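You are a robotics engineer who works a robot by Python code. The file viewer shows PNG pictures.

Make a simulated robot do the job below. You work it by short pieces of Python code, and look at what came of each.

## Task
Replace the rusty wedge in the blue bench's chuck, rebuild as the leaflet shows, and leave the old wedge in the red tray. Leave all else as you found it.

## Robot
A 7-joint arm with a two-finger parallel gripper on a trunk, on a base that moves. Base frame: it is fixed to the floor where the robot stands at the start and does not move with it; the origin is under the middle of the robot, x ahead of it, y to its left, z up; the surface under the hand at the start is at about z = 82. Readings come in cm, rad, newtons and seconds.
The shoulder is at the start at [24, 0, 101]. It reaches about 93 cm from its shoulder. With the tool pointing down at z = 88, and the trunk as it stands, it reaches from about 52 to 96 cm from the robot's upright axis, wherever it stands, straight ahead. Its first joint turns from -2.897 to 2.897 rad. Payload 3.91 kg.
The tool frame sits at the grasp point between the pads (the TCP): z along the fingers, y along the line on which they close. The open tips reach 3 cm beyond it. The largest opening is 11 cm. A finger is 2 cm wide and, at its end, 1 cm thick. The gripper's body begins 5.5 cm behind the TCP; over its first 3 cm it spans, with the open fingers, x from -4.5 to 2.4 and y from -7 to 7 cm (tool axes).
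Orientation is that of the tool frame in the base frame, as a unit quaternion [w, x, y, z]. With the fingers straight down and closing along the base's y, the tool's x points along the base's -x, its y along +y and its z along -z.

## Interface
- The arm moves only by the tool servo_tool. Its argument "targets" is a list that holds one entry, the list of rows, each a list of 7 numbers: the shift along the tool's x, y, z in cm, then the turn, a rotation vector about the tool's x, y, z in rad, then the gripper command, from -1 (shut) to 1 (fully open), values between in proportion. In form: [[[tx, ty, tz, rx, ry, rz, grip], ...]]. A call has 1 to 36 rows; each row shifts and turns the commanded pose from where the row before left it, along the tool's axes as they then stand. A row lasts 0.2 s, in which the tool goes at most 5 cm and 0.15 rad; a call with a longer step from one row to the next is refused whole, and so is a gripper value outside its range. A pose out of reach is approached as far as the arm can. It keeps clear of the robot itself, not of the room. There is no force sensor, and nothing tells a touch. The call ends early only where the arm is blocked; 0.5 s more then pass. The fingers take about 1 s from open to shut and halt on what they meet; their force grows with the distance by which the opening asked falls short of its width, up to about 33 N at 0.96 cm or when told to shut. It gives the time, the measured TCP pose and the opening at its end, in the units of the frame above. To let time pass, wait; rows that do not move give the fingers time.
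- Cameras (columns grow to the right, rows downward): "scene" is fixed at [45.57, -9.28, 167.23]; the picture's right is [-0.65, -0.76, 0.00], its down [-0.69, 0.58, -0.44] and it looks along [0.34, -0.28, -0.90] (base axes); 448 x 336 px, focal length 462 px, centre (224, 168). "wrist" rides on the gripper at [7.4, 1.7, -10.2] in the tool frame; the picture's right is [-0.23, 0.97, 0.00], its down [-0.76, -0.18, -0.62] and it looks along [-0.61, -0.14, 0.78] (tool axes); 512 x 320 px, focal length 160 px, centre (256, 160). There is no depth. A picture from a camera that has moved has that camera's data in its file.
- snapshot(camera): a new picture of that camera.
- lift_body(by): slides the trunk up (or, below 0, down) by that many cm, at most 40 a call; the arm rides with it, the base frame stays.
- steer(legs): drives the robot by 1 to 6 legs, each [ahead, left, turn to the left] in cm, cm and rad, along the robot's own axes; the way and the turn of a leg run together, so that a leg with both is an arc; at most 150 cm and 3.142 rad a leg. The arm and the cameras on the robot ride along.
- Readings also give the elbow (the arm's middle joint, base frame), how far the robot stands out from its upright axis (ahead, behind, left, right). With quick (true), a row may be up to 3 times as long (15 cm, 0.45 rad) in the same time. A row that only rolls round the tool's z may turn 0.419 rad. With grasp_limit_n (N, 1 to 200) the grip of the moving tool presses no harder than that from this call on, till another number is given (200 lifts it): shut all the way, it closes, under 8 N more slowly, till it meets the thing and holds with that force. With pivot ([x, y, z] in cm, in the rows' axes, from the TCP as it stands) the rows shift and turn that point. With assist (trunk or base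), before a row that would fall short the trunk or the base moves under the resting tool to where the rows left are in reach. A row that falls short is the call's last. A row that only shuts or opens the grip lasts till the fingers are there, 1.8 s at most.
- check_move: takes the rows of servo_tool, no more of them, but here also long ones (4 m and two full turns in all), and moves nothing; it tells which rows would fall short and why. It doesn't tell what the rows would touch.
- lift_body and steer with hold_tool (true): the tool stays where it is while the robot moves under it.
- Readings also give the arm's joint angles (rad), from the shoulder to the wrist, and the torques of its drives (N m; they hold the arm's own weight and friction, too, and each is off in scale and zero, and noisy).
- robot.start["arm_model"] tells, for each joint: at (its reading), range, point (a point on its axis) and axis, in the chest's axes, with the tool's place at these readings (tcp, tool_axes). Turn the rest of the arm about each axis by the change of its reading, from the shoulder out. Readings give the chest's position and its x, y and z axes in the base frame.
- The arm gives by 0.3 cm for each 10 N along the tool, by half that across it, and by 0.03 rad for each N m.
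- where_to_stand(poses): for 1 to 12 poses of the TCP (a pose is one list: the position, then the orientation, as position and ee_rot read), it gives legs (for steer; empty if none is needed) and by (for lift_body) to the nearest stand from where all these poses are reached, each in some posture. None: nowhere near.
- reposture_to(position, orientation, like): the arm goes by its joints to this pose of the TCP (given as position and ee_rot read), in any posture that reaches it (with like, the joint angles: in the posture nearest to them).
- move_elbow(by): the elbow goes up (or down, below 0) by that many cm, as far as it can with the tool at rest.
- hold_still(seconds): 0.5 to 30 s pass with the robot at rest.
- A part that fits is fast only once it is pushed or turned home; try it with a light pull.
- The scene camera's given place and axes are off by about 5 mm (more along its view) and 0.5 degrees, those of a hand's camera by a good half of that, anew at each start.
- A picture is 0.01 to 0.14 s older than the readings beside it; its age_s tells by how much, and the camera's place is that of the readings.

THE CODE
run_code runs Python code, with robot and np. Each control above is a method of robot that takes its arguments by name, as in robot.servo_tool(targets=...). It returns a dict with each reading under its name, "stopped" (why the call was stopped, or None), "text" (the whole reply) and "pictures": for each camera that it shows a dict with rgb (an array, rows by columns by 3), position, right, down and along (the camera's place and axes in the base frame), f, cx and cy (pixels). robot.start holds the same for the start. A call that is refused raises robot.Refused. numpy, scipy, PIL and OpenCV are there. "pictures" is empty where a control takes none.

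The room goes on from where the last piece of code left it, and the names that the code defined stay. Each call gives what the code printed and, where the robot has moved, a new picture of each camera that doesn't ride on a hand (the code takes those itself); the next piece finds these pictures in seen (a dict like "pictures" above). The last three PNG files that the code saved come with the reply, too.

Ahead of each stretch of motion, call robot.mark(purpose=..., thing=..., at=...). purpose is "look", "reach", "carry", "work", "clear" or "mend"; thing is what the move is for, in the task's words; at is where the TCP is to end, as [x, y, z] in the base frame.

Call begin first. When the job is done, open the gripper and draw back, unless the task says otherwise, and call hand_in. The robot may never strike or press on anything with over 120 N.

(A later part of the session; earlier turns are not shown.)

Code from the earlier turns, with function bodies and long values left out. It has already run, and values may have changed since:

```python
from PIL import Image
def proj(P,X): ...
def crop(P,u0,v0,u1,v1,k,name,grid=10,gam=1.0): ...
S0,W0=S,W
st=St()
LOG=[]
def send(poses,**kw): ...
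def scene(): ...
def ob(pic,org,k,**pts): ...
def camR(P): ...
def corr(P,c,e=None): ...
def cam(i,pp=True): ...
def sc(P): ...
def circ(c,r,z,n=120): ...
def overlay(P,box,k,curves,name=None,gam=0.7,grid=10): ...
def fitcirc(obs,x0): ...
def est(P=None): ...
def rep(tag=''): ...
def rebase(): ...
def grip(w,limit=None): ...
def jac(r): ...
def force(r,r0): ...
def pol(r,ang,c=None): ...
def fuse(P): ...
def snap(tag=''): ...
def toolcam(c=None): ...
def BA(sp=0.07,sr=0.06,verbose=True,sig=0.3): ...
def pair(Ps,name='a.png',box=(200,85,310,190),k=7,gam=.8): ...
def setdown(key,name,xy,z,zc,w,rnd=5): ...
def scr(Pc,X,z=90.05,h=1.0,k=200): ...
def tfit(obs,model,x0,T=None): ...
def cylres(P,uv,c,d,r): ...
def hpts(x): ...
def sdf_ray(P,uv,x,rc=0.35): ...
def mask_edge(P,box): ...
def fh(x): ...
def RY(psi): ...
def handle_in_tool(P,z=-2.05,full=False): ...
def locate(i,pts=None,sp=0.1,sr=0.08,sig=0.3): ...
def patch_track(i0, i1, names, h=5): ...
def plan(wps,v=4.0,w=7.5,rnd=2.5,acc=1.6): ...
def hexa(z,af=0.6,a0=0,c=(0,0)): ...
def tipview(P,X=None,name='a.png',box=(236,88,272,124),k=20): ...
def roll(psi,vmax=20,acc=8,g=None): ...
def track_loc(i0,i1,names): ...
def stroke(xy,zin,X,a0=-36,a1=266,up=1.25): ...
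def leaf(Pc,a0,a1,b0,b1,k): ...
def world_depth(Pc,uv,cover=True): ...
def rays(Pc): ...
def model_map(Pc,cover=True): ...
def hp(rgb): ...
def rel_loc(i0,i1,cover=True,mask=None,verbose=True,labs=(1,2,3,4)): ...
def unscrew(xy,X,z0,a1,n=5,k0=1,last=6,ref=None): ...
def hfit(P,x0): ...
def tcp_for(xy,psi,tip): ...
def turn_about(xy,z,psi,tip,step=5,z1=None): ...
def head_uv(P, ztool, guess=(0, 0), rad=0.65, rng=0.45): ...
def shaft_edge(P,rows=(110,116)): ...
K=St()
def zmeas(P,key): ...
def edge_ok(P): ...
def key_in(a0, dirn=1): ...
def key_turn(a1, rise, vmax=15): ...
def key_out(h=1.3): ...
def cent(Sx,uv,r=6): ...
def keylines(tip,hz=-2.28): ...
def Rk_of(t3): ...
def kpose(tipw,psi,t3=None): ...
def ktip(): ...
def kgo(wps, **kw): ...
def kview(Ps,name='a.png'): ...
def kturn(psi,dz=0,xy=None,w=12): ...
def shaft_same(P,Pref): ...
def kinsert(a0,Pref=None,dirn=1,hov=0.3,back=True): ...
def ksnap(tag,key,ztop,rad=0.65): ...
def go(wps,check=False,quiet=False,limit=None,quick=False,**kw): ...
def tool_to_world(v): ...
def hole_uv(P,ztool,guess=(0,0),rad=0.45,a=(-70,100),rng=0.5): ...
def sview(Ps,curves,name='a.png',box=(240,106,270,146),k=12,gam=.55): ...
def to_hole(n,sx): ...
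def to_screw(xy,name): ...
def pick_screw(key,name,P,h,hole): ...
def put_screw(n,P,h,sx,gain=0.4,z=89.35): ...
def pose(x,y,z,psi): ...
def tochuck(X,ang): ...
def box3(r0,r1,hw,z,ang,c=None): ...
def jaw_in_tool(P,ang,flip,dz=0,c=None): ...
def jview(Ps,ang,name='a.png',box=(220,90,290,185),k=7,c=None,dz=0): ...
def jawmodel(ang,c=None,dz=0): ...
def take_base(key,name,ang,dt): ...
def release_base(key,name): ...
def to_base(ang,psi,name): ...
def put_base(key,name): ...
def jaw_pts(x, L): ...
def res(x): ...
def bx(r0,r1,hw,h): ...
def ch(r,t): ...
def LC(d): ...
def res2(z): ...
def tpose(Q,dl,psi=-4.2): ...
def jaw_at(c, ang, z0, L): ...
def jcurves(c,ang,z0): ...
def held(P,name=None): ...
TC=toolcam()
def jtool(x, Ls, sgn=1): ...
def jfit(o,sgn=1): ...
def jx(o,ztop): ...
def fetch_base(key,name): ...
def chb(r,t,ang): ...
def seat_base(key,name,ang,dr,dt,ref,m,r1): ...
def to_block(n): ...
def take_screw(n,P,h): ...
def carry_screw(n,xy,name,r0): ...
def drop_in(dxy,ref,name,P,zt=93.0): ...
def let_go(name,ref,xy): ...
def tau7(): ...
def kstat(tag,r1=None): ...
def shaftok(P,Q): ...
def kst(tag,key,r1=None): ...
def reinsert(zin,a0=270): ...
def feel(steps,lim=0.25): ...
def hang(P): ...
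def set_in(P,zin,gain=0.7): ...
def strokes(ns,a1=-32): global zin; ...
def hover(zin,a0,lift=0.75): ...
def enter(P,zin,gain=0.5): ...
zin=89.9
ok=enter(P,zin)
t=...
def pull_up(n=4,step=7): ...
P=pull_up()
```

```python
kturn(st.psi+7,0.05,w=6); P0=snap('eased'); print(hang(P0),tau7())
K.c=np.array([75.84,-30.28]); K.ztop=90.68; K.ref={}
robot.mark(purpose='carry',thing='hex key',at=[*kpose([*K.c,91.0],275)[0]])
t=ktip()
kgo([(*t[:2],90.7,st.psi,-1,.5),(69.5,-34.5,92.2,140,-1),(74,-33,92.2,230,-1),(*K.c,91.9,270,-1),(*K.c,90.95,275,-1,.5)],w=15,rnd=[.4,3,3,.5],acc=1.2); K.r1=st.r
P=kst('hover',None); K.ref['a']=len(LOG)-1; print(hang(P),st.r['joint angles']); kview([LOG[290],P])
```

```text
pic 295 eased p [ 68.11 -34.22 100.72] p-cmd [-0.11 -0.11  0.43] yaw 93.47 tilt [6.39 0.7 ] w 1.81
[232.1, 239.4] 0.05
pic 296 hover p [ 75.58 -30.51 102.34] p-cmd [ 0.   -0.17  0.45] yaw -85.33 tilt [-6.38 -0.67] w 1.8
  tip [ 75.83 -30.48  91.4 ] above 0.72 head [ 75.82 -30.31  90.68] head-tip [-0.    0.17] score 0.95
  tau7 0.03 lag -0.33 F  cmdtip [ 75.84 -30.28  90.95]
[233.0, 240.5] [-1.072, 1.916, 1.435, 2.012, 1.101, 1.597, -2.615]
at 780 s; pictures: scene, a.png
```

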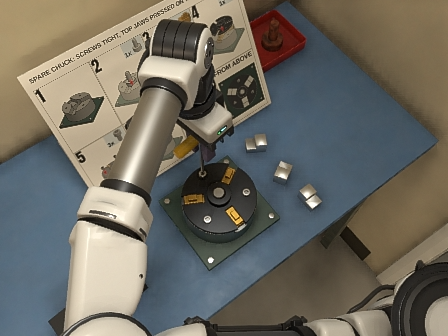

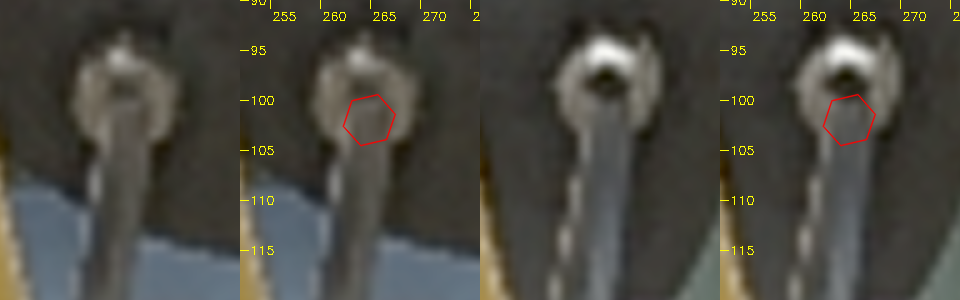

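```python
robot.mark(purpose='work',thing='far cover screw',at=[*kpose([*K.c,90.3],275)[0]])
K.hov=P; zin=90.33; ok=enter(P,zin+0.05,gain=0.7); print(ok)
kview(LOG[-3:])
```

```text
pic 297 in? p [ 75.56 -30.33 101.54] p-cmd [-0.01 -0.11  0.68] yaw -85.39 tilt [-6.46 -0.73] w 1.8
  tip [ 75.78 -30.31  90.59] above -0.09 head [ 75.75 -30.28  90.68] head-tip [-0.03  0.03] score 0.79
  tau7 -0.04 lag -0.39 F [-1.25  0.92  3.5 ] cmdtip [ 75.84 -30.16  89.91]
True
at 781 s; pictures: scene, a.png
```

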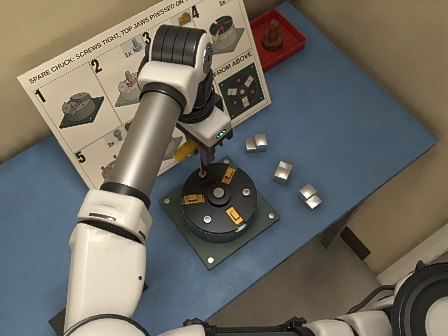

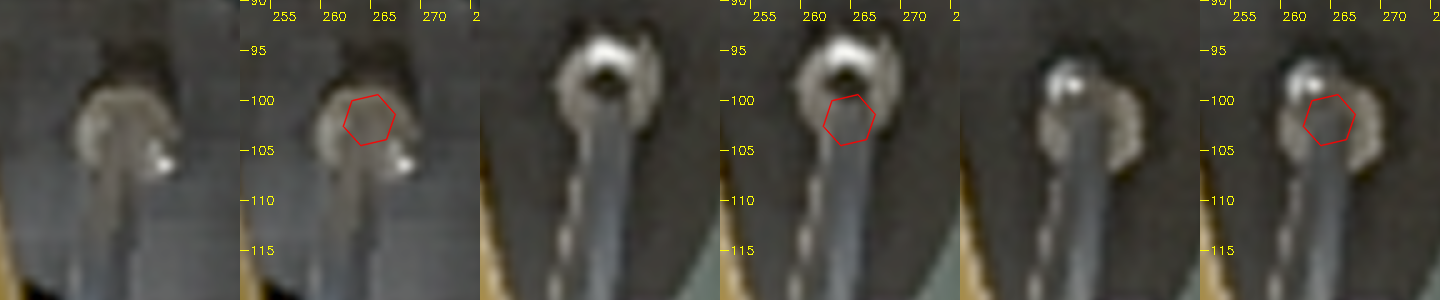

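```python
kturn(205,0,xy=np.array([75.84,-30.2]),w=5); P2=kst('searched',None,K.r1)
if P2['tw'][2]<90.45:
    kturn(-28,-0.3,xy=np.array([75.84,-30.25]),w=12); Pc=kst('stroke end 1',None,K.r1); K.ref['b']=len(LOG)-1; zin=Pc['tw'][2]
kview(LOG[-3:])
```

```text
pic 298 searched p [ 75.6  -30.13 101.43] p-cmd [-0.12 -0.13  0.57] yaw -155.39 tilt [-2.44  5.84] w 1.8
  tip [ 75.78 -30.34  90.49] above -0.19 head [ 75.85 -30.32  90.68] head-tip [0.07 0.02] score 0.77
  tau7 0.04 lag -0.39 F [0.22 0.63 6.14] cmdtip [ 75.84 -30.2   89.91]
at 785 s; pictures: scene, a.png
```

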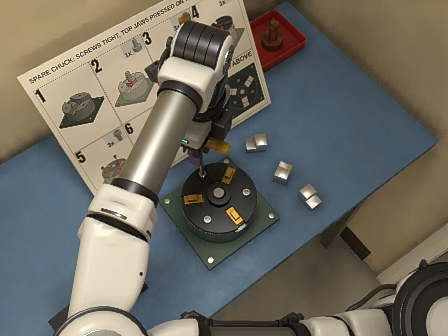

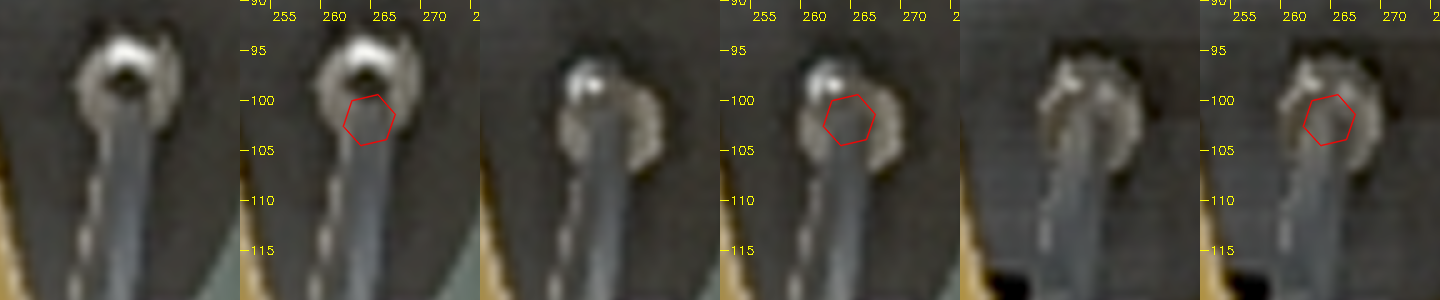

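```python
t=ktip(); kgo([(75.86,-30.24,t[2]+0.2,195,-1),(75.86,-30.24,t[2]+0.1,130,-1)],w=6,rnd=.1,acc=1.0); P2=kst('searched 2',None,K.r1)
t=ktip(); kgo([(75.85,-30.25,t[2]-0.35,90,-1),(75.85,-30.25,t[2]-0.42,-28,-1)],w=11,rnd=.2,acc=1.4); Pc=kst('stroke end 1',None,K.r1); K.ref['b']=len(LOG)-1; zin=Pc['tw'][2]
kview(LOG[-3:])
```

```text
pic 299 searched 2 p [ 76.04 -30.19 101.32] p-cmd [-0.01 -0.09  0.36] yaw 129.77 tilt [5.11 4.06] w 1.8
  tip [ 75.91 -30.38  90.37] above -0.31 head [ 75.96 -30.43  90.68] head-tip [ 0.05 -0.05] score 0.87
  tau7 0.03 lag -0.23 F [ 1.62 -3.49  3.5 ] cmdtip [ 75.86 -30.24  90.01]
pic 300 stroke end 1 p [ 75.65 -30.66 101.09] p-cmd [-0.08 -0.15  0.55] yaw -28.70 tilt [-2.78 -5.37] w 1.8
  tip [ 75.79 -30.37  90.15] above -0.53 head [ 75.73 -30.33  90.68] head-tip [-0.06  0.04] score 0.90
  tau7 0.03 lag -0.70 F [0.32 0.36 6.5 ] cmdtip [ 75.85 -30.25  89.59]
at 793 s; pictures: scene, a.png
```

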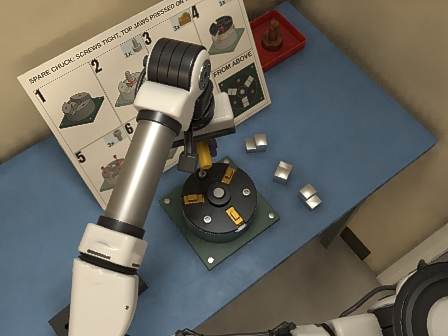

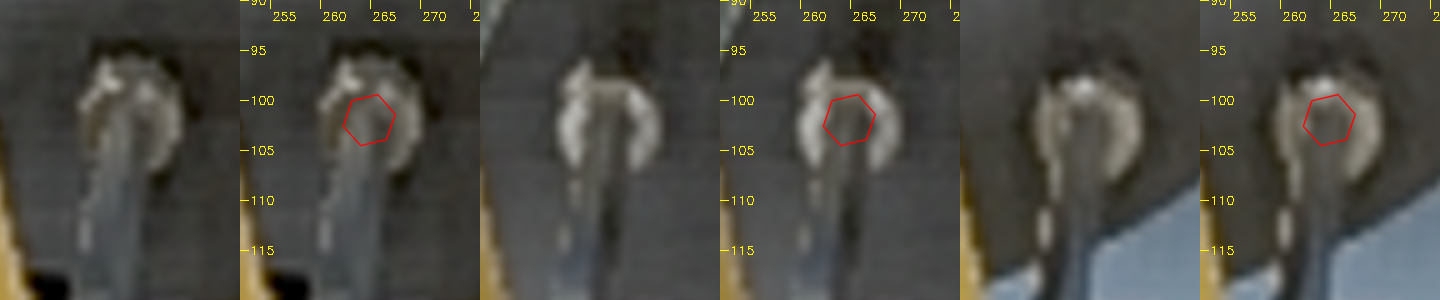

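```python
K.c=np.array([75.82,-30.17]); K.turned=303
def shaftok(P,Q):
    u=int(round(proj(TC,K.t3)[0])); a=P['rgb'][108:119,u-6:u+5].astype(float).mean(2); b=Q['rgb'][108:119,u-6:u+5].astype(float).mean(2)
    a-=a.mean(); b-=b.mean(); return (a*b).sum()/np.sqrt((a*a).sum()*(b*b).sum())
def stroke(n,a1=-28):
    global zin
    K.ztop=zin+0.38; P=hover(zin,276); m=shaftok(P,K.hov); print('  match %.2f'%m)
    if m<0.5 or np.abs(P['hw']-P['tw'])[:2].max()>0.3: return False
    K.hov=P
    if not enter(P,zin): return False
    if n is None: return True
    kturn(a1,-0.16,xy=np.array([75.84,-30.22]),w=13); Pc=kst('stroke end %d'%n,'b',K.r1); zin=Pc['tw'][2]; return True
for n in (2,3,4):
    if not stroke(n): print('halt at',n); break
kview(LOG[-3:])
```

```text
pic 301 hover p [ 75.6  -30.35 101.78] p-cmd [ 0.04 -0.12  0.29] yaw -84.53 tilt [-6.14 -0.74] w 1.8
  tip [ 75.88 -30.31  90.85] above 0.32 head [ 75.84 -30.42  90.53] head-tip [-0.04 -0.11] score 0.90
  tau7 0.02 lag -0.53 F  cmdtip [ 75.82 -30.17  90.55]
  match 0.83
pic 302 in? p [ 75.47 -30.43 101.19] p-cmd [-0.07 -0.14  0.42] yaw -84.56 tilt [-6.22 -0.69] w 1.8
  tip [ 75.76 -30.37  90.22] above -0.31 head [ 75.79 -30.34  90.53] head-tip [0.03 0.03] score 0.85
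  tau7 -0.06 lag -0.56 F [-1.12 -0.63  0.25] cmdtip [ 75.8  -30.23  89.83]
pic 303 stroke end 2 p [ 75.66 -30.57 100.94] p-cmd [-0.06 -0.1   0.33] yaw -28.46 tilt [-2.45 -5.87] w 1.8
  tip [ 75.89 -30.38  90.02] above -0.51 head [ 75.7  -30.29  90.53] head-tip [-0.19  0.09] score 0.93
  tau7 0.06 lag -0.46 F [ 0.59 -0.64  3.34] cmdtip [ 75.84 -30.22  89.67]
pic 304 hover p [ 75.63 -30.42 101.49] p-cmd [ 0.07 -0.18  0.13] yaw -84.49 tilt [-6.46 -0.76] w 1.8
  tip [ 75.86 -30.35  90.6 ] above 0.20 head [ 75.77 -30.37  90.41] head-tip [-0.09 -0.02] score 0.95
  tau7 0.02 lag -0.49 F  cmdtip [ 75.82 -30.17  90.42]
  match 0.55
pic 305 in? p [ 75.59 -30.39 101.42] p-cmd [ 0.07 -0.14  0.66] yaw -84.54 tilt [-6.09 -0.54] w 1.8
  tip [ 75.88 -30.32  90.49] above 0.09 head [ 75.88 -30.33  90.4 ] head-tip [-0.01 -0.01] score 0.88
  tau7 -0.01 lag -0.54 F [0.78 2.07 9.23] cmdtip [ 75.78 -30.18  89.82]
pic 306 searched p [ 75.62 -30.11 101.36] p-cmd [-0.01 -0.12  0.6 ] yaw -149.15 tilt [-3.31  5.3 ] w 1.8
  tip [ 75.78 -30.34  90.42] above 0.02 head [ 75.75 -30.28  90.41] head-tip [-0.03  0.06] score 0.92
  tau7 0.02 lag -0.15 F [-1.97 -1.33  8.8 ] cmdtip [ 75.78 -30.18  89.82]
halt at 3
at 814 s; pictures: scene, a.png
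```

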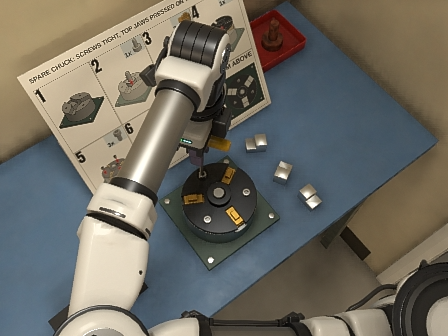

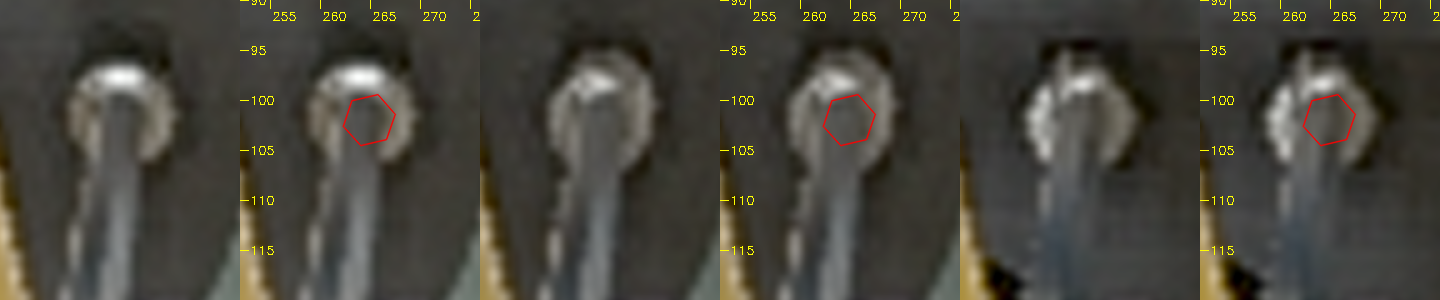

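```python
K.t3=np.array([0.04,1.39,10.85])
t=ktip(); kgo([(75.82,-30.22,t[2]+0.3,st.psi-8,-1),(75.84,-30.24,t[2]+0.15,st.psi-75,-1)],w=6,rnd=.1,acc=1.0); P2=kst('searched 2',None,K.r1)
if P2['tw'][2]<90.33:
    t=ktip(); kgo([(75.84,-30.24,t[2]-0.35,95,-1),(75.84,-30.24,t[2]-0.44,-28,-1)],w=11,rnd=.2,acc=1.4); Pc=kst('stroke end 3','b',K.r1); zin=Pc['tw'][2]
kview(LOG[-3:])
```

```text
pic 307 searched 2 p [ 75.96 -30.3  101.42] p-cmd [-0.03 -0.21  0.51] yaw 135.58 tilt [4.27 4.7 ] w 1.8
  tip [ 75.83 -30.42  90.48] above 0.09 head [ 75.83 -30.52  90.39] head-tip [ 0.  -0.1] score 0.66
  tau7 0.05 lag -0.42 F [0.77 0.92 4.39] cmdtip [ 75.84 -30.24  89.97]
at 818 s; pictures: scene, a.png
```

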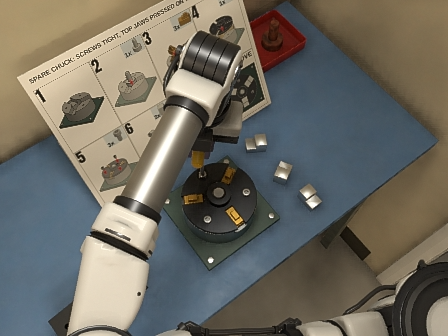

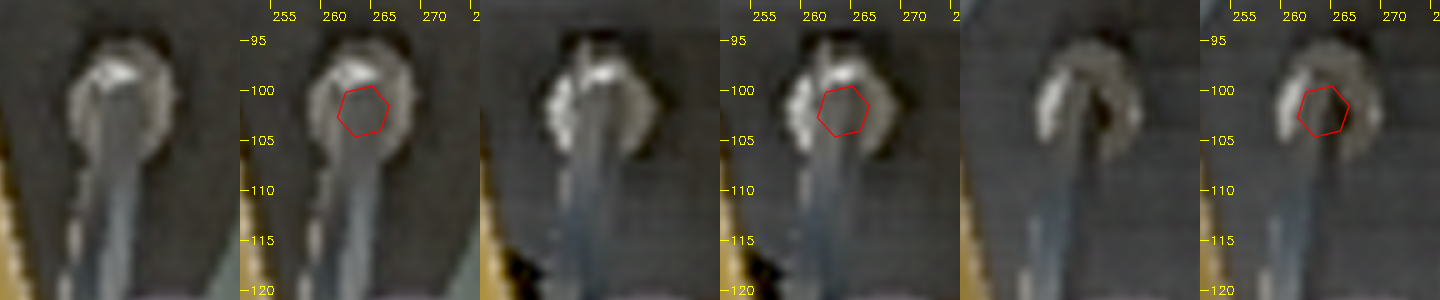

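```python
K.t3=np.array([0.04,1.33,10.85]); t=ktip(); xy=t[:2]+tool_to_world([0.03,0.16]); print(t,xy)
kgo([(*xy,t[2]+0.2,st.psi-3,-1),(*xy,t[2]-0.05,st.psi-20,-1),(*xy,t[2]-0.05,st.psi-66,-1)],w=5,v=.5,rnd=.05,acc=.4); P2=kst('searched 3',None,K.r1)
kview(LOG[-2:])
```

```text
[ 75.88 -30.2   89.98] [ 75.79 -30.33]
pic 308 searched 3 p [ 76.14 -30.59 101.4 ] p-cmd [ 0.13 -0.15  0.54] yaw 69.72 tilt [ 5.3  -1.67] w 1.8
  tip [ 75.89 -30.48  90.47] above 0.07 head [ 75.79 -30.42  90.39] head-tip [-0.09  0.07] score 0.91
  tau7 0.05 lag -0.28 F [-0.57  1.05  7.21] cmdtip [ 75.79 -30.33  89.93]
at 822 s; pictures: scene, a.png
```

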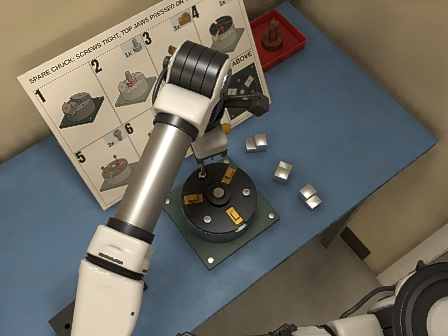

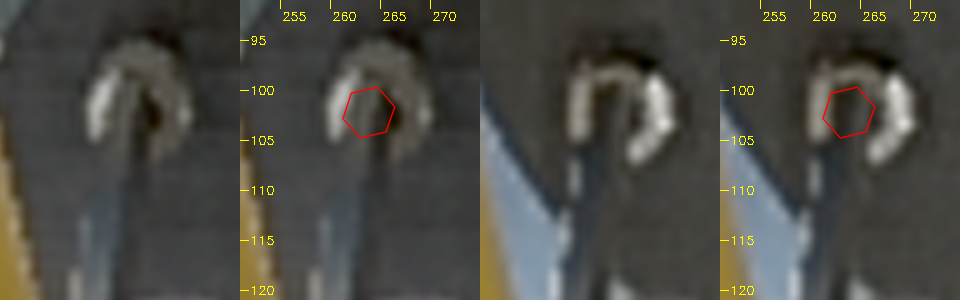

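```python
robot.mark(purpose='mend',thing='far cover screw',at=[*st.p])
K.c=np.array([75.82,-30.2]); K.ztop=90.47
t=ktip(); kgo([(*t[:2],90.95,st.psi,-1,.6),(*K.c,90.95,276,-1),(*K.c,90.55,276,-1,.3)],w=17,rnd=[0.25,.2],acc=1.4)
P=kst('hover','a'); K.r1=st.r
def kbig(Ps,name='a.png'):
    ims=[]
    for P in Ps:
        T=toolcam(); T['rgb']=P['rgb']; ims+=[overlay(T,(253,92,275,126),24,keylines(K.t3,K.hz)+[circ(P['h'],.65,P['h'][2])],gam=.6,grid=2)]
    Image.fromarray(np.hstack(ims)).save(name)
kbig([LOG[301],LOG[304],P])
```

```text
pic 309 hover p [ 75.66 -30.32 101.71] p-cmd [ 0.07 -0.06  0.23] yaw -84.44 tilt [-5.72 -0.61] w 1.8
  tip [ 75.89 -30.29  90.79] above 0.32 head [ 75.82 -30.23  90.48] head-tip [-0.08  0.06] score 0.86
  tau7 0.03 lag -0.44 F  cmdtip [ 75.82 -30.2   90.55]
at 825 s; pictures: scene, a.png
```

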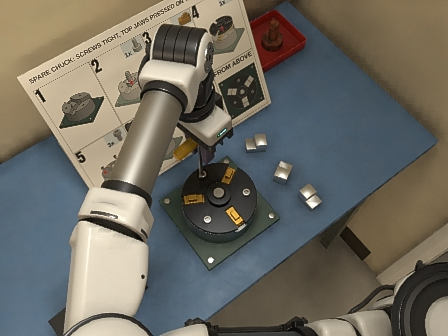

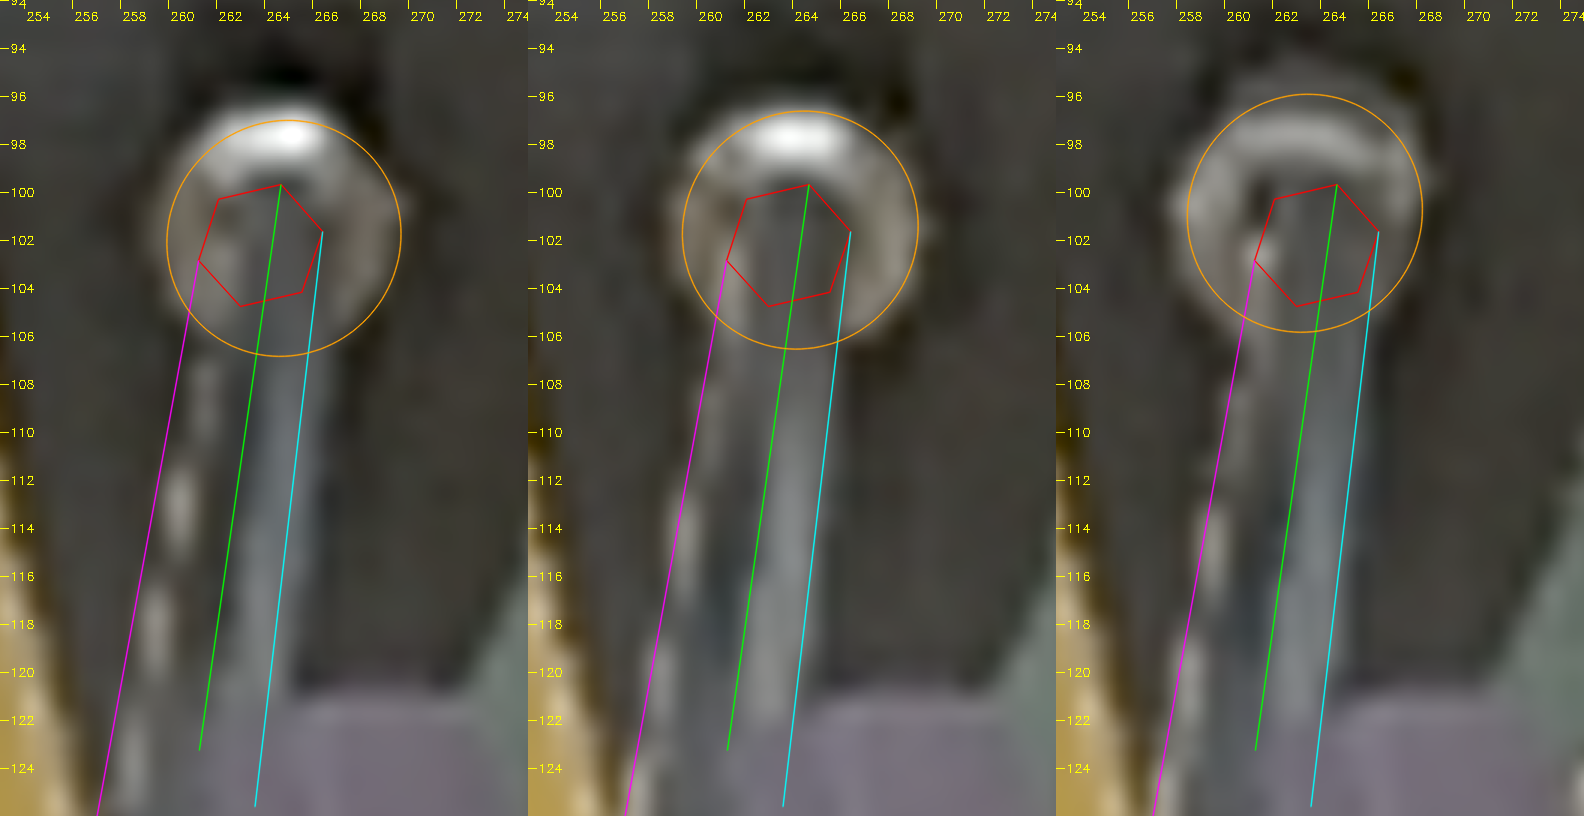

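```python
robot.mark(purpose='work',thing='far cover screw',at=[*kpose([*K.c,90.0],276)[0]])
K.hov=P; t=ktip(); xy=t[:2]+[-0.07,0.04]
kgo([(*xy,t[2]-0.6,276,-1)],v=0.25,acc=.3); P2=kst('in?','a',K.r1); Ps=[P2]
if P2['tw'][2]>90.28:
    kturn(211,0,w=4); P2=kst('searched',None,K.r1); Ps.append(P2)
kbig(Ps)
```

```text
pic 310 in? p [ 75.73 -30.29 101.34] p-cmd [ 0.21 -0.06  0.46] yaw -84.61 tilt [-5.71 -0.59] w 1.8
  tip [ 75.97 -30.22  90.44] above -0.03 head [ 75.76 -30.19  90.49] head-tip [-0.21  0.03] score 0.89
  tau7 0.03 lag -0.61 F [-0.43 -0.19  4.84] cmdtip [ 75.75 -30.16  89.95]
pic 311 searched p [ 75.73 -30.12 101.35] p-cmd [ 0.11 -0.12  0.47] yaw -149.11 tilt [-2.9   4.98] w 1.8
  tip [ 75.89 -30.29  90.42] above -0.05 head [ 75.96 -30.31  90.47] head-tip [ 0.07 -0.02] score 0.59
  tau7 0.03 lag -0.11 F [0.7  0.04 4.34] cmdtip [ 75.75 -30.16  89.95]
at 831 s; pictures: scene, a.png
```

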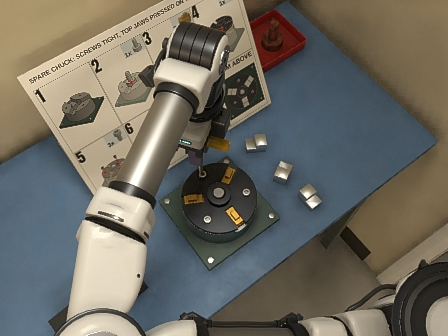

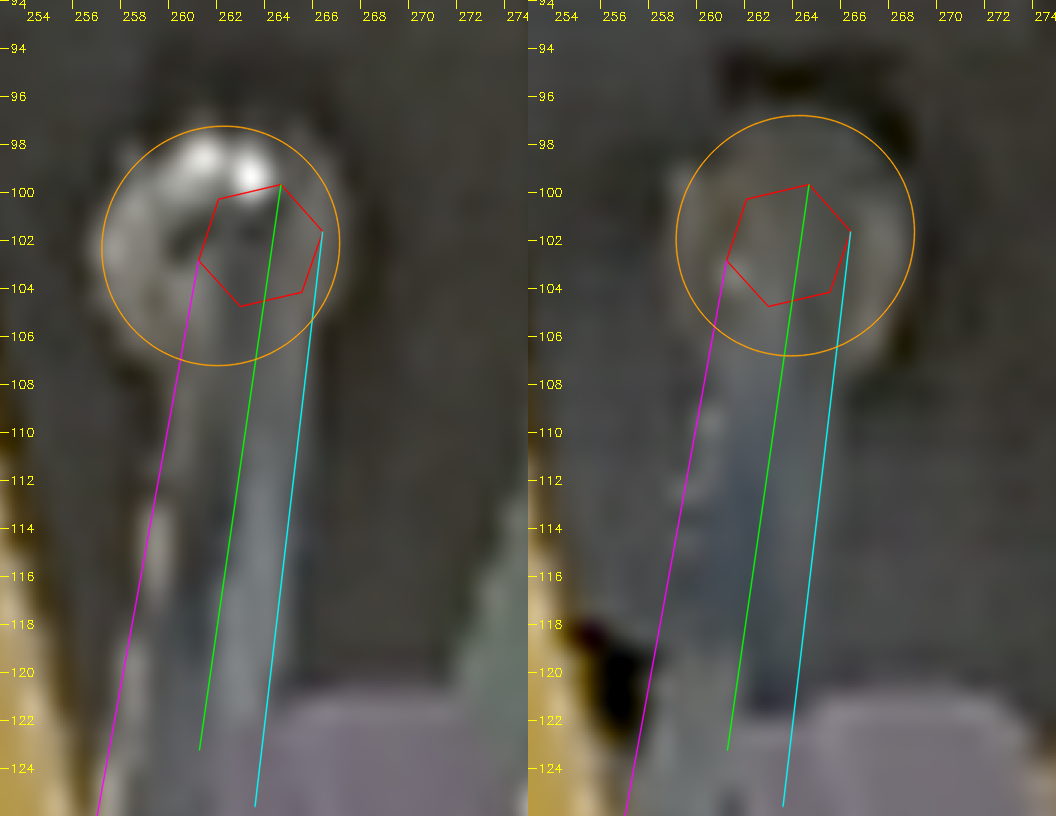

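```python
kturn(146,0.05,xy=np.array([75.8,-30.2]),w=4); P2=kst('searched 2',None,K.r1)
kbig([P2])
S2=scene(); Image.fromarray(np.hstack([crop(Q,191,163,213,185,24,None,gam=.6,grid=2) for Q in (S0,S2)])).save('b.png')
```

```text
pic 312 searched 2 p [ 76.03 -30.08 101.4 ] p-cmd [ 0.11 -0.05  0.47] yaw 145.56 tilt [3.42 5.19] w 1.8
  tip [ 75.96 -30.22  90.47] above -0.00 head [ 75.83 -30.45  90.44] head-tip [-0.13 -0.24] score 0.81
  tau7 -0.02 lag -0.44 F [0.86 1.49 4.24] cmdtip [ 75.8 -30.2  90. ]
at 835 s; pictures: scene, a.png, b.png
```

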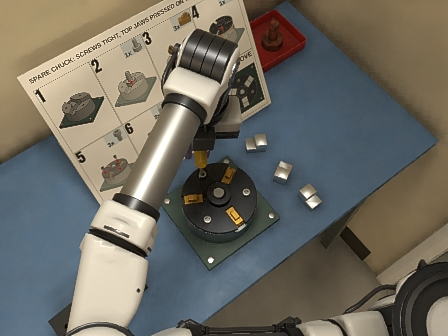

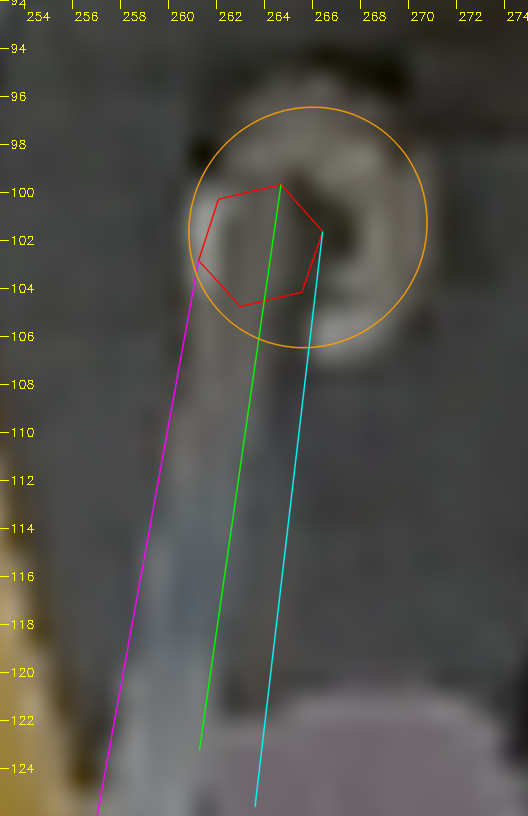

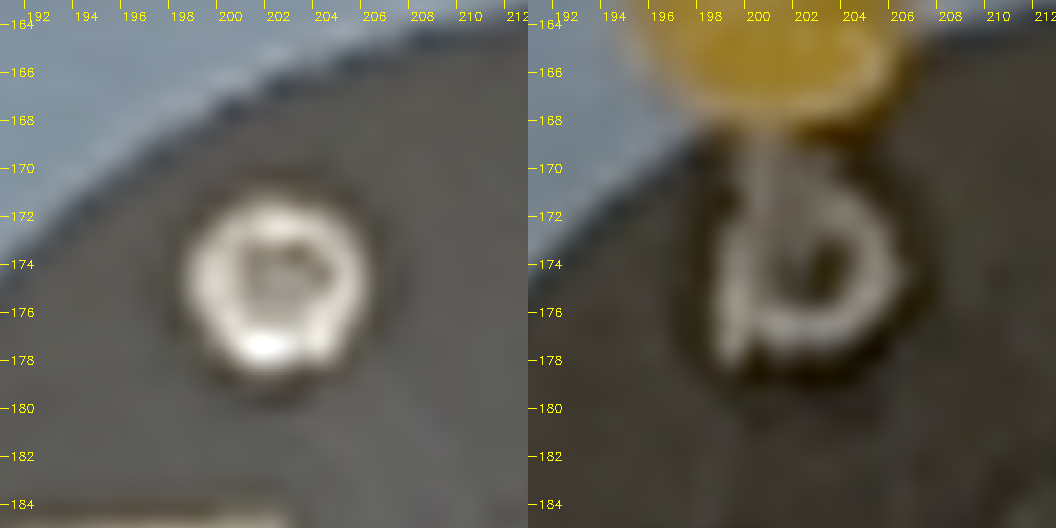

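```python
robot.mark(purpose='mend',thing='far cover screw',at=[*st.p])
t=ktip(); xy=t[:2]+[-0.08,-0.17]
kgo([(*t[:2],90.5,148,-1),(*xy,90.55,155,-1),(*xy,90.4,155,-1)],v=.3,w=4,rnd=.08,acc=.4); P=kst('low hover',None,K.r1)
kbig([P])
```

```text
pic 313 low hover p [ 75.96 -30.17 101.52] p-cmd [0.16 0.02 0.19] yaw 154.64 tilt [2.32 5.39] w 1.8
  tip [ 75.87 -30.37  90.59] above 0.12 head [ 75.76 -30.39  90.46] head-tip [-0.11 -0.02] score 0.91
  tau7 -0.03 lag -0.36 F [-0.89 -0.03  0.06] cmdtip [ 75.72 -30.37  90.4 ]
at 836 s; pictures: scene, a.png
```

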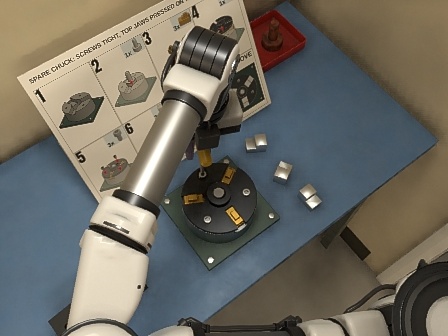

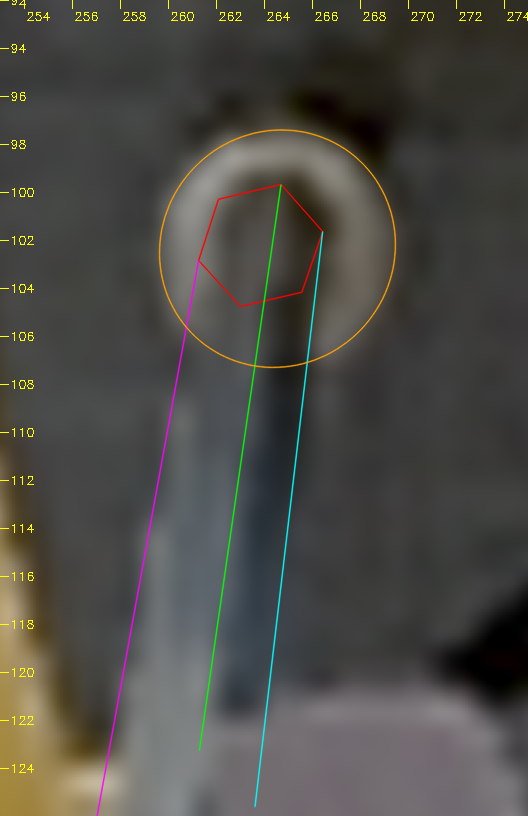

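```python
K.r1=st.r; t=ktip(); xy=t[:2]+[-0.08,-0.01]
kgo([(*xy,t[2]-0.1,155,-1),(*xy,t[2]-0.55,155,-1)],v=.18,rnd=.05,acc=.3); P2=kst('in?',None,K.r1)
kbig([P2])
```

```text
pic 314 in? p [ 75.78 -30.2  101.26] p-cmd [0.05 0.   0.48] yaw 154.60 tilt [2.51 5.39] w 1.8
  tip [ 75.72 -30.39  90.33] above -0.14 head [ 75.82 -30.43  90.47] head-tip [ 0.1  -0.04] score 0.40
  tau7 -0.1 lag -0.40 F [-0.33  0.04 11.44] cmdtip [ 75.64 -30.38  89.85]
at 837 s; pictures: scene, a.png
```

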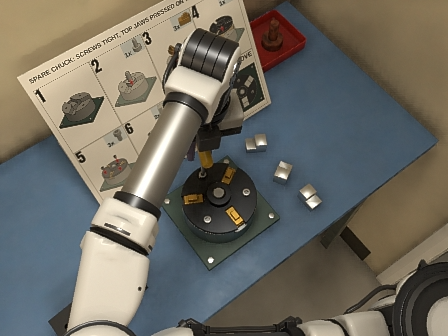

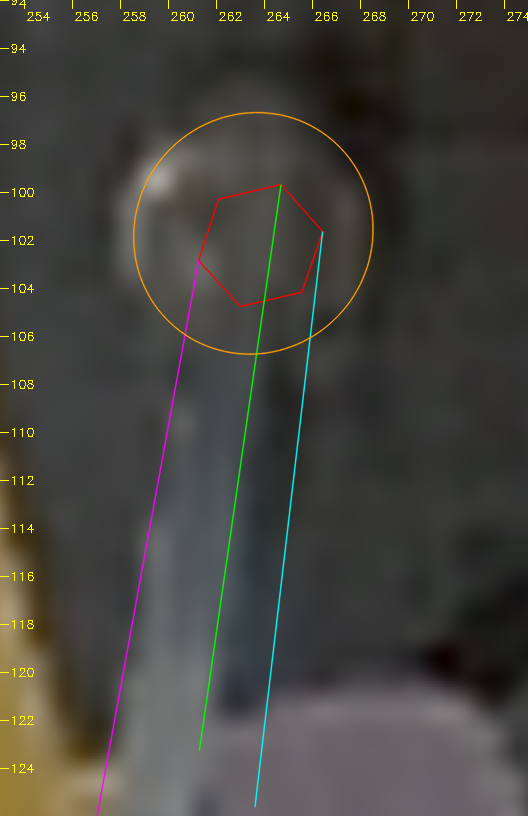

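```python
robot.mark(purpose='work',thing='far cover screw',at=[*kpose([75.78,-30.35,90.0],90)[0]])
kgo([(75.68,-30.37,90.02,150,-1),(75.72,-30.3,89.98,88,-1)],w=4,rnd=.05,acc=1.0); P2=kst('searched',None,K.r1)
kbig([P2])
```

```text
pic 315 searched p [ 76.09 -30.25 101.18] p-cmd [0.15 0.08 0.27] yaw 87.67 tilt [6.05 0.1 ] w 1.8
  tip [ 75.91 -30.22  90.25] above -0.22 head [ 75.86 -30.29  90.46] head-tip [-0.05 -0.07] score 0.95
  tau7 -0.04 lag -0.33 F [ 1.46 -0.52 -2.44] cmdtip [ 75.72 -30.3   89.98]
at 842 s; pictures: scene, a.png
```

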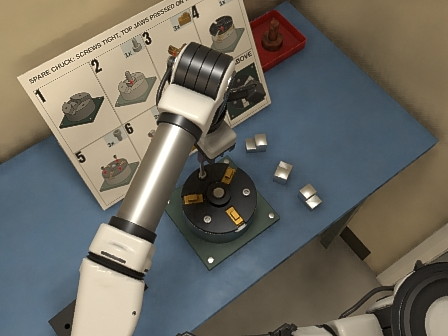

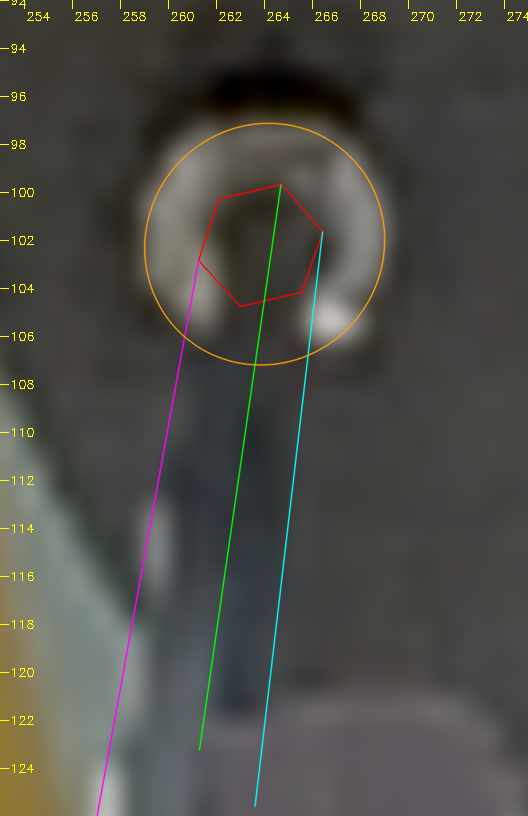

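```python
kgo([(75.75,-30.3,89.66,60,-1),(75.8,-30.27,89.58,-28,-1)],w=10,rnd=.2,acc=1.4); Pc=kst('stroke end 3','b',K.r1); zin=Pc['tw'][2]
K.ztop=zin+0.42
def hover(zin,a0,lift=0.95):
    t=ktip()
    kgo([(*t[:2],zin+lift,st.psi,-1,.6),(*K.c,zin+lift,a0,-1),(*K.c,zin+0.4,a0,-1,.3)],w=17,rnd=[0.15,.2],acc=1.4)
    P=kst('hover','a'); K.r1=st.r; return P
K.c=np.array([75.74,-30.2])
P=hover(zin,276); kbig([Pc,P])
```

```text
pic 316 stroke end 3 p [ 75.8  -30.62 100.85] p-cmd [ 0.11 -0.11  0.34] yaw -28.20 tilt [-2.41 -5.17] w 1.8
  tip [ 75.92 -30.37  89.93] above -0.54 head [ 75.81 -30.3   90.47] head-tip [-0.11  0.07] score 0.93
  tau7 0.0 lag -0.20 F [1.75 0.21 1.42] cmdtip [ 75.8  -30.27  89.58]
pic 317 hover p [ 75.57 -30.4  101.56] p-cmd [ 0.07 -0.14  0.3 ] yaw -84.32 tilt [-5.89 -0.58] w 1.8
  tip [ 75.79 -30.32  90.64] above 0.29 head [ 75.76 -30.25  90.35] head-tip [-0.04  0.07] score 0.85
  tau7 0.07 lag -0.32 F  cmdtip [ 75.74 -30.2   90.33]
at 851 s; pictures: scene, a.png
```

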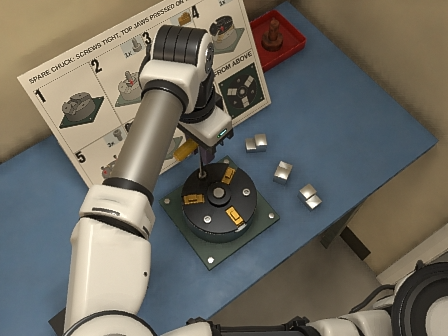

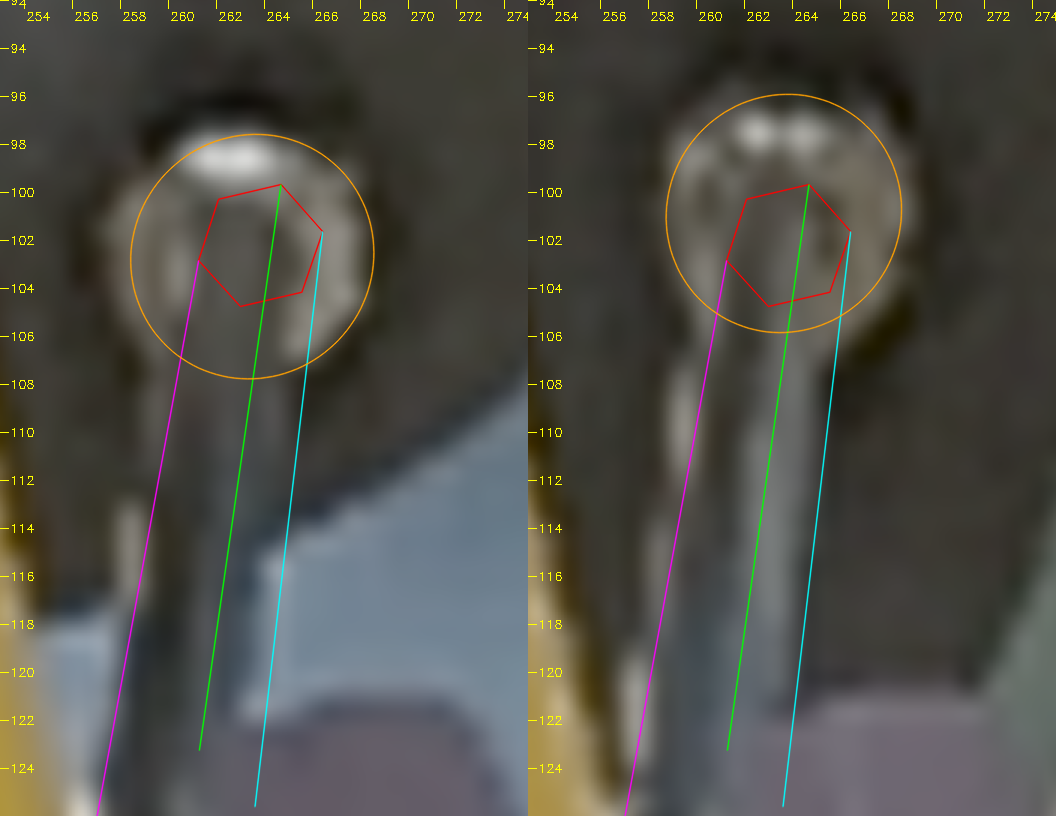

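```python
K.t3=np.array([0.04,1.24,10.85]); t=ktip(); xy=t[:2]+[0.04,0.06]; K.hov=P
kgo([(*xy,t[2]-0.68,276,-1)],v=.25,acc=.3); P2=kst('in?','a',K.r1); Ps=[P2]
if P2['tw'][2]<zin+0.2:
    kturn(-28,-0.14,xy=np.array([75.78,-30.25]),w=13); Pc=kst('stroke end 4','b',K.r1); zin=Pc['tw'][2]; K.ztop=zin+.42; Ps.append(Pc)
    if abs(tau7())<.2:
        P=hover(zin,276); Ps.append(P)
kbig(Ps)
```

```text
pic 318 in? p [ 75.59 -30.26 100.83] p-cmd [ 0.12 -0.05  0.26] yaw -84.38 tilt [-5.24 -0.88] w 1.8
  tip [ 75.86 -30.26  89.91] above -0.44 head [ 75.81 -30.24  90.35] head-tip [-0.05  0.03] score 0.77
  tau7 -0.02 lag -0.38 F [-0.89 -1.45  2.55] cmdtip [ 75.69 -30.15  89.66]
pic 319 stroke end 4 p [ 75.74 -30.54 100.72] p-cmd [ 0.06 -0.07  0.29] yaw -28.43 tilt [-2.14 -5.02] w 1.8
  tip [ 75.88 -30.37  89.81] above -0.54 head [ 75.67 -30.36  90.35] head-tip [-0.21  0.01] score 0.94
  tau7 0.0 lag -0.43 F [ 2.49 -1.1  -1.38] cmdtip [ 75.78 -30.25  89.52]
pic 320 hover p [ 75.55 -30.3  101.56] p-cmd [ 0.03 -0.04  0.43] yaw -84.17 tilt [-5.45 -0.49] w 1.8
  tip [ 75.77 -30.23  90.62] above 0.39 head [ 75.73 -30.26  90.24] head-tip [-0.05 -0.03] score 0.82
  tau7 -0.03 lag -0.17 F  cmdtip [ 75.74 -30.2   90.21]
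at 863 s; pictures: scene, a.png
```

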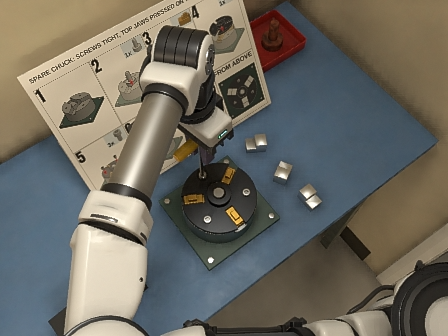

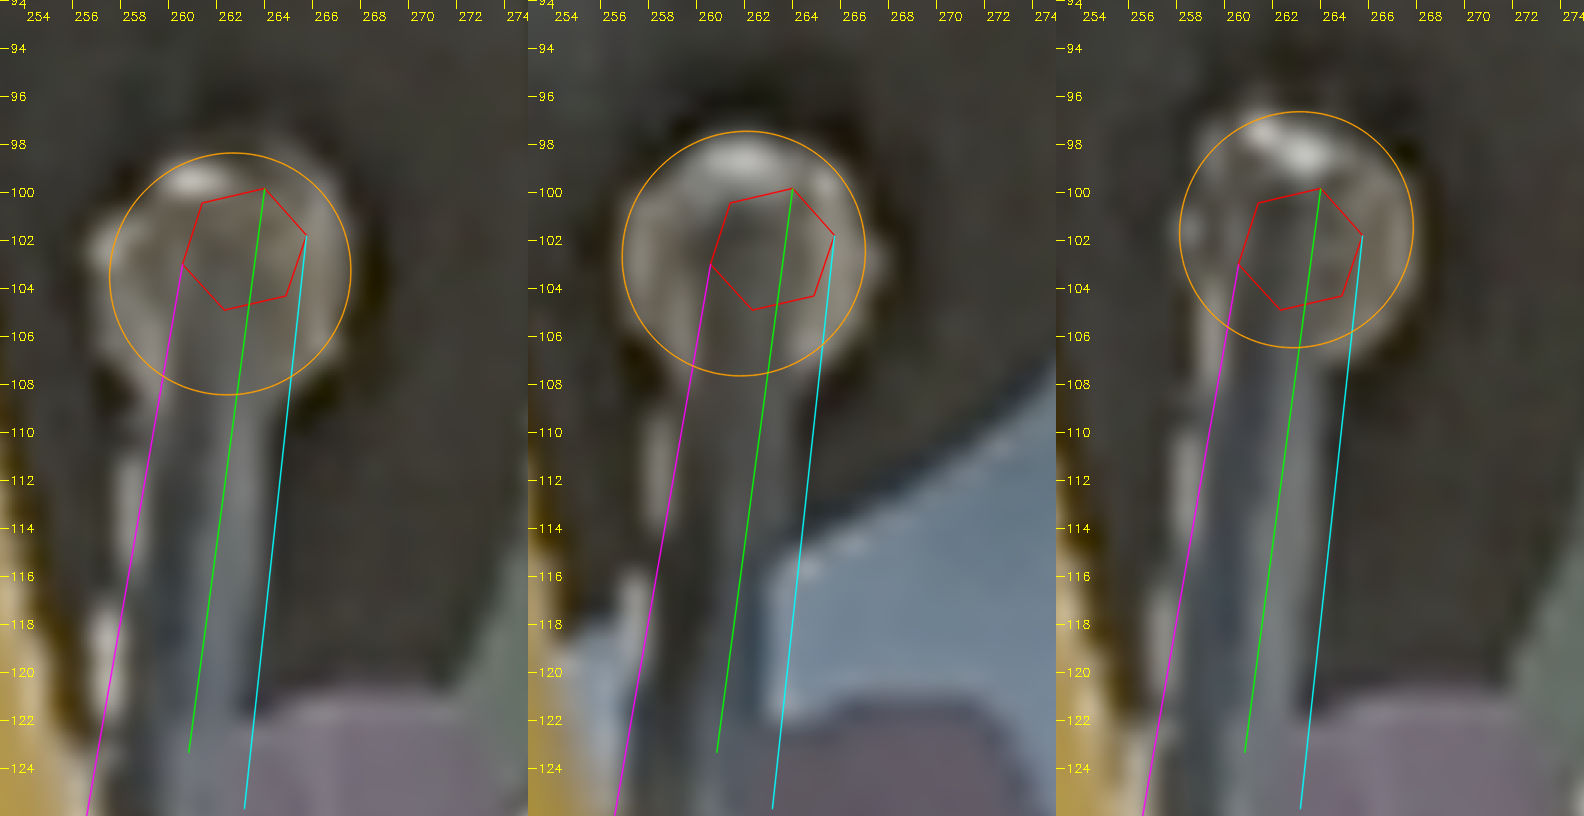

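```python
K.t3=np.array([0.04,1.12,10.86]); t=ktip(); xy=t[:2]+[0.06,-0.01]; K.hov=P
kgo([(*xy,t[2]-0.78,276,-1)],v=.25,acc=.3); P2=kst('in?','a',K.r1); Ps=[P2]
if P2['tw'][2]<zin+0.2:
    t=ktip(); kgo([(75.74,-30.25,t[2]-0.05,221,-1)],w=10,acc=1.4); print(st.psi,tau7(),st.r['gripper_width'])
    tight=abs(tau7())>.2 or feel([176,131,86,41,-4,-28],lim=.2); Pc=kst('stroke 5',None,K.r1); print(tight,hang(Pc)); Ps.append(Pc)
kbig(Ps)
```

```text
pic 321 in? p [ 75.68 -30.5  101.17] p-cmd [ 0.2  -0.22  0.82] yaw -84.17 tilt [-4.75 -0.26] w 1.8
  tip [ 75.86 -30.35  90.26] above 0.03 head [ 75.9  -30.29  90.23] head-tip [0.04 0.05] score 0.80
  tau7 0.04 lag -0.17 F [-2.72  1.47 12.39] cmdtip [ 75.68 -30.22  89.43]
at 864 s; pictures: scene, a.png
```

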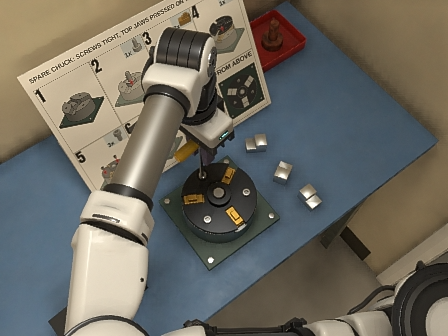

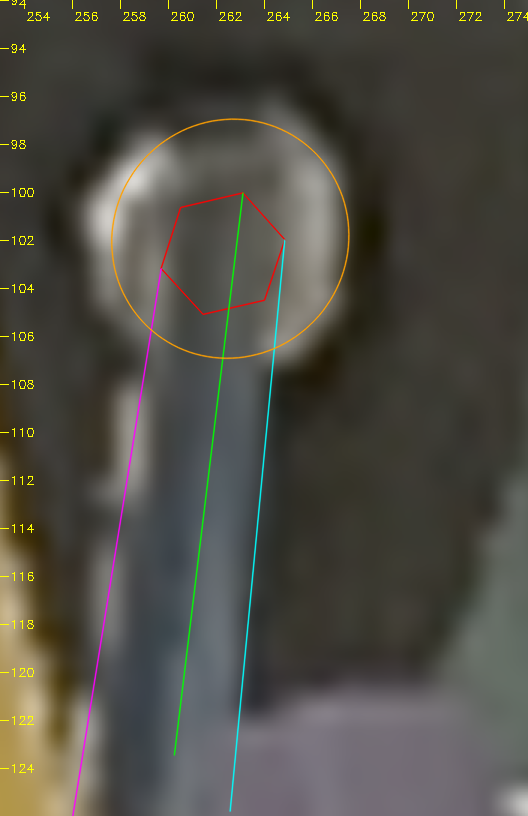

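```python
t=ktip(); xy=t[:2]+[-0.01,0.09]
kgo([(*t[:2],89.95,276,-1),(*xy,89.95,276,-1),(*xy,89.65,273,-1)],v=.25,w=3,rnd=.04,acc=.4); P2=kst('in?','a',K.r1); Ps=[P2]
kbig(Ps)
```

```text
pic 322 in? p [ 75.58 -30.37 100.79] p-cmd [ 0.11 -0.19  0.22] yaw -87.41 tilt [-4.75 -0.5 ] w 1.8
  tip [ 75.77 -30.36  89.88] above -0.35 head [ 75.8  -30.27  90.23] head-tip [0.03 0.09] score 0.91
  tau7 0.07 lag -0.41 F [ 0.26 -3.46 -0.39] cmdtip [ 75.67 -30.13  89.65]
at 866 s; pictures: scene, a.png
```

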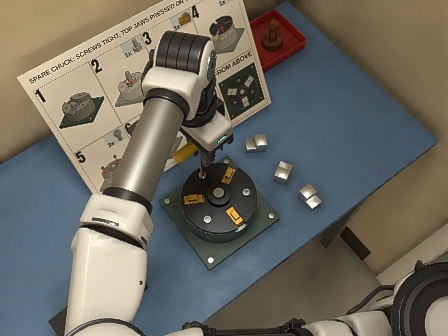

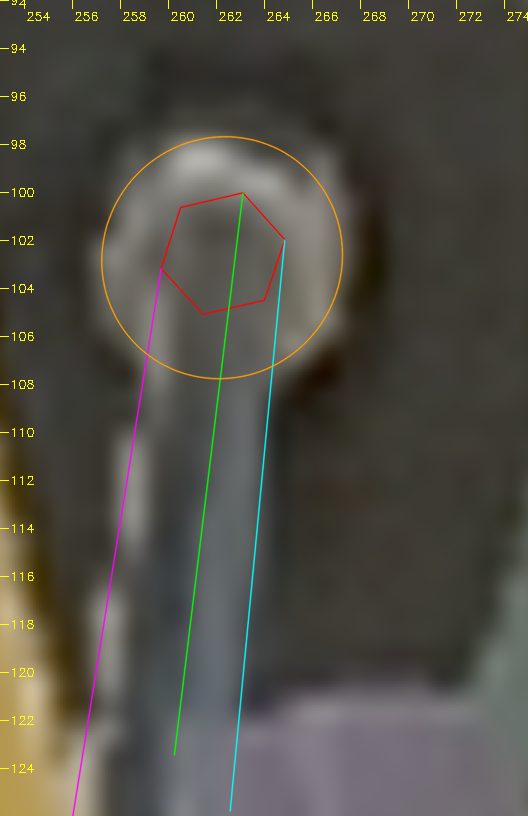

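```python
kgo([(75.7,-30.2,89.42,221,-1)],w=10,acc=1.4); print(st.psi,tau7(),st.r['gripper_width'])
tight=abs(tau7())>.2 or feel([176,131,86,41,-4,-28],lim=.2); Pc=kst('stroke 5',None,K.r1); print(tight,hang(Pc))
kbig([Pc])
```

```text
221.0 0.02 1.8
psi 176 tau7 0.09 lag -0.49 w 1.80 z 100.67
psi 131 tau7 0.10 lag -0.48 w 1.80 z 100.57
psi 86 tau7 0.69 lag 1.01 w 1.81 z 100.70
pic 323 stroke 5 p [ 75.97 -30.35 100.73] p-cmd [ 0.09 -0.11  0.44] yaw 86.82 tilt [ 5.13 -0.02] w 1.81
  tip [ 75.83 -30.33  89.81] above -0.42 head [ 75.77 -30.42  90.23] head-tip [-0.05 -0.09] score 0.90
  tau7 0.69 lag 0.82 F [ 0.05 -0.18  1.63] cmdtip [ 75.7  -30.2   89.37]
True [231.4, 238.4]
at 873 s; pictures: scene, a.png
```

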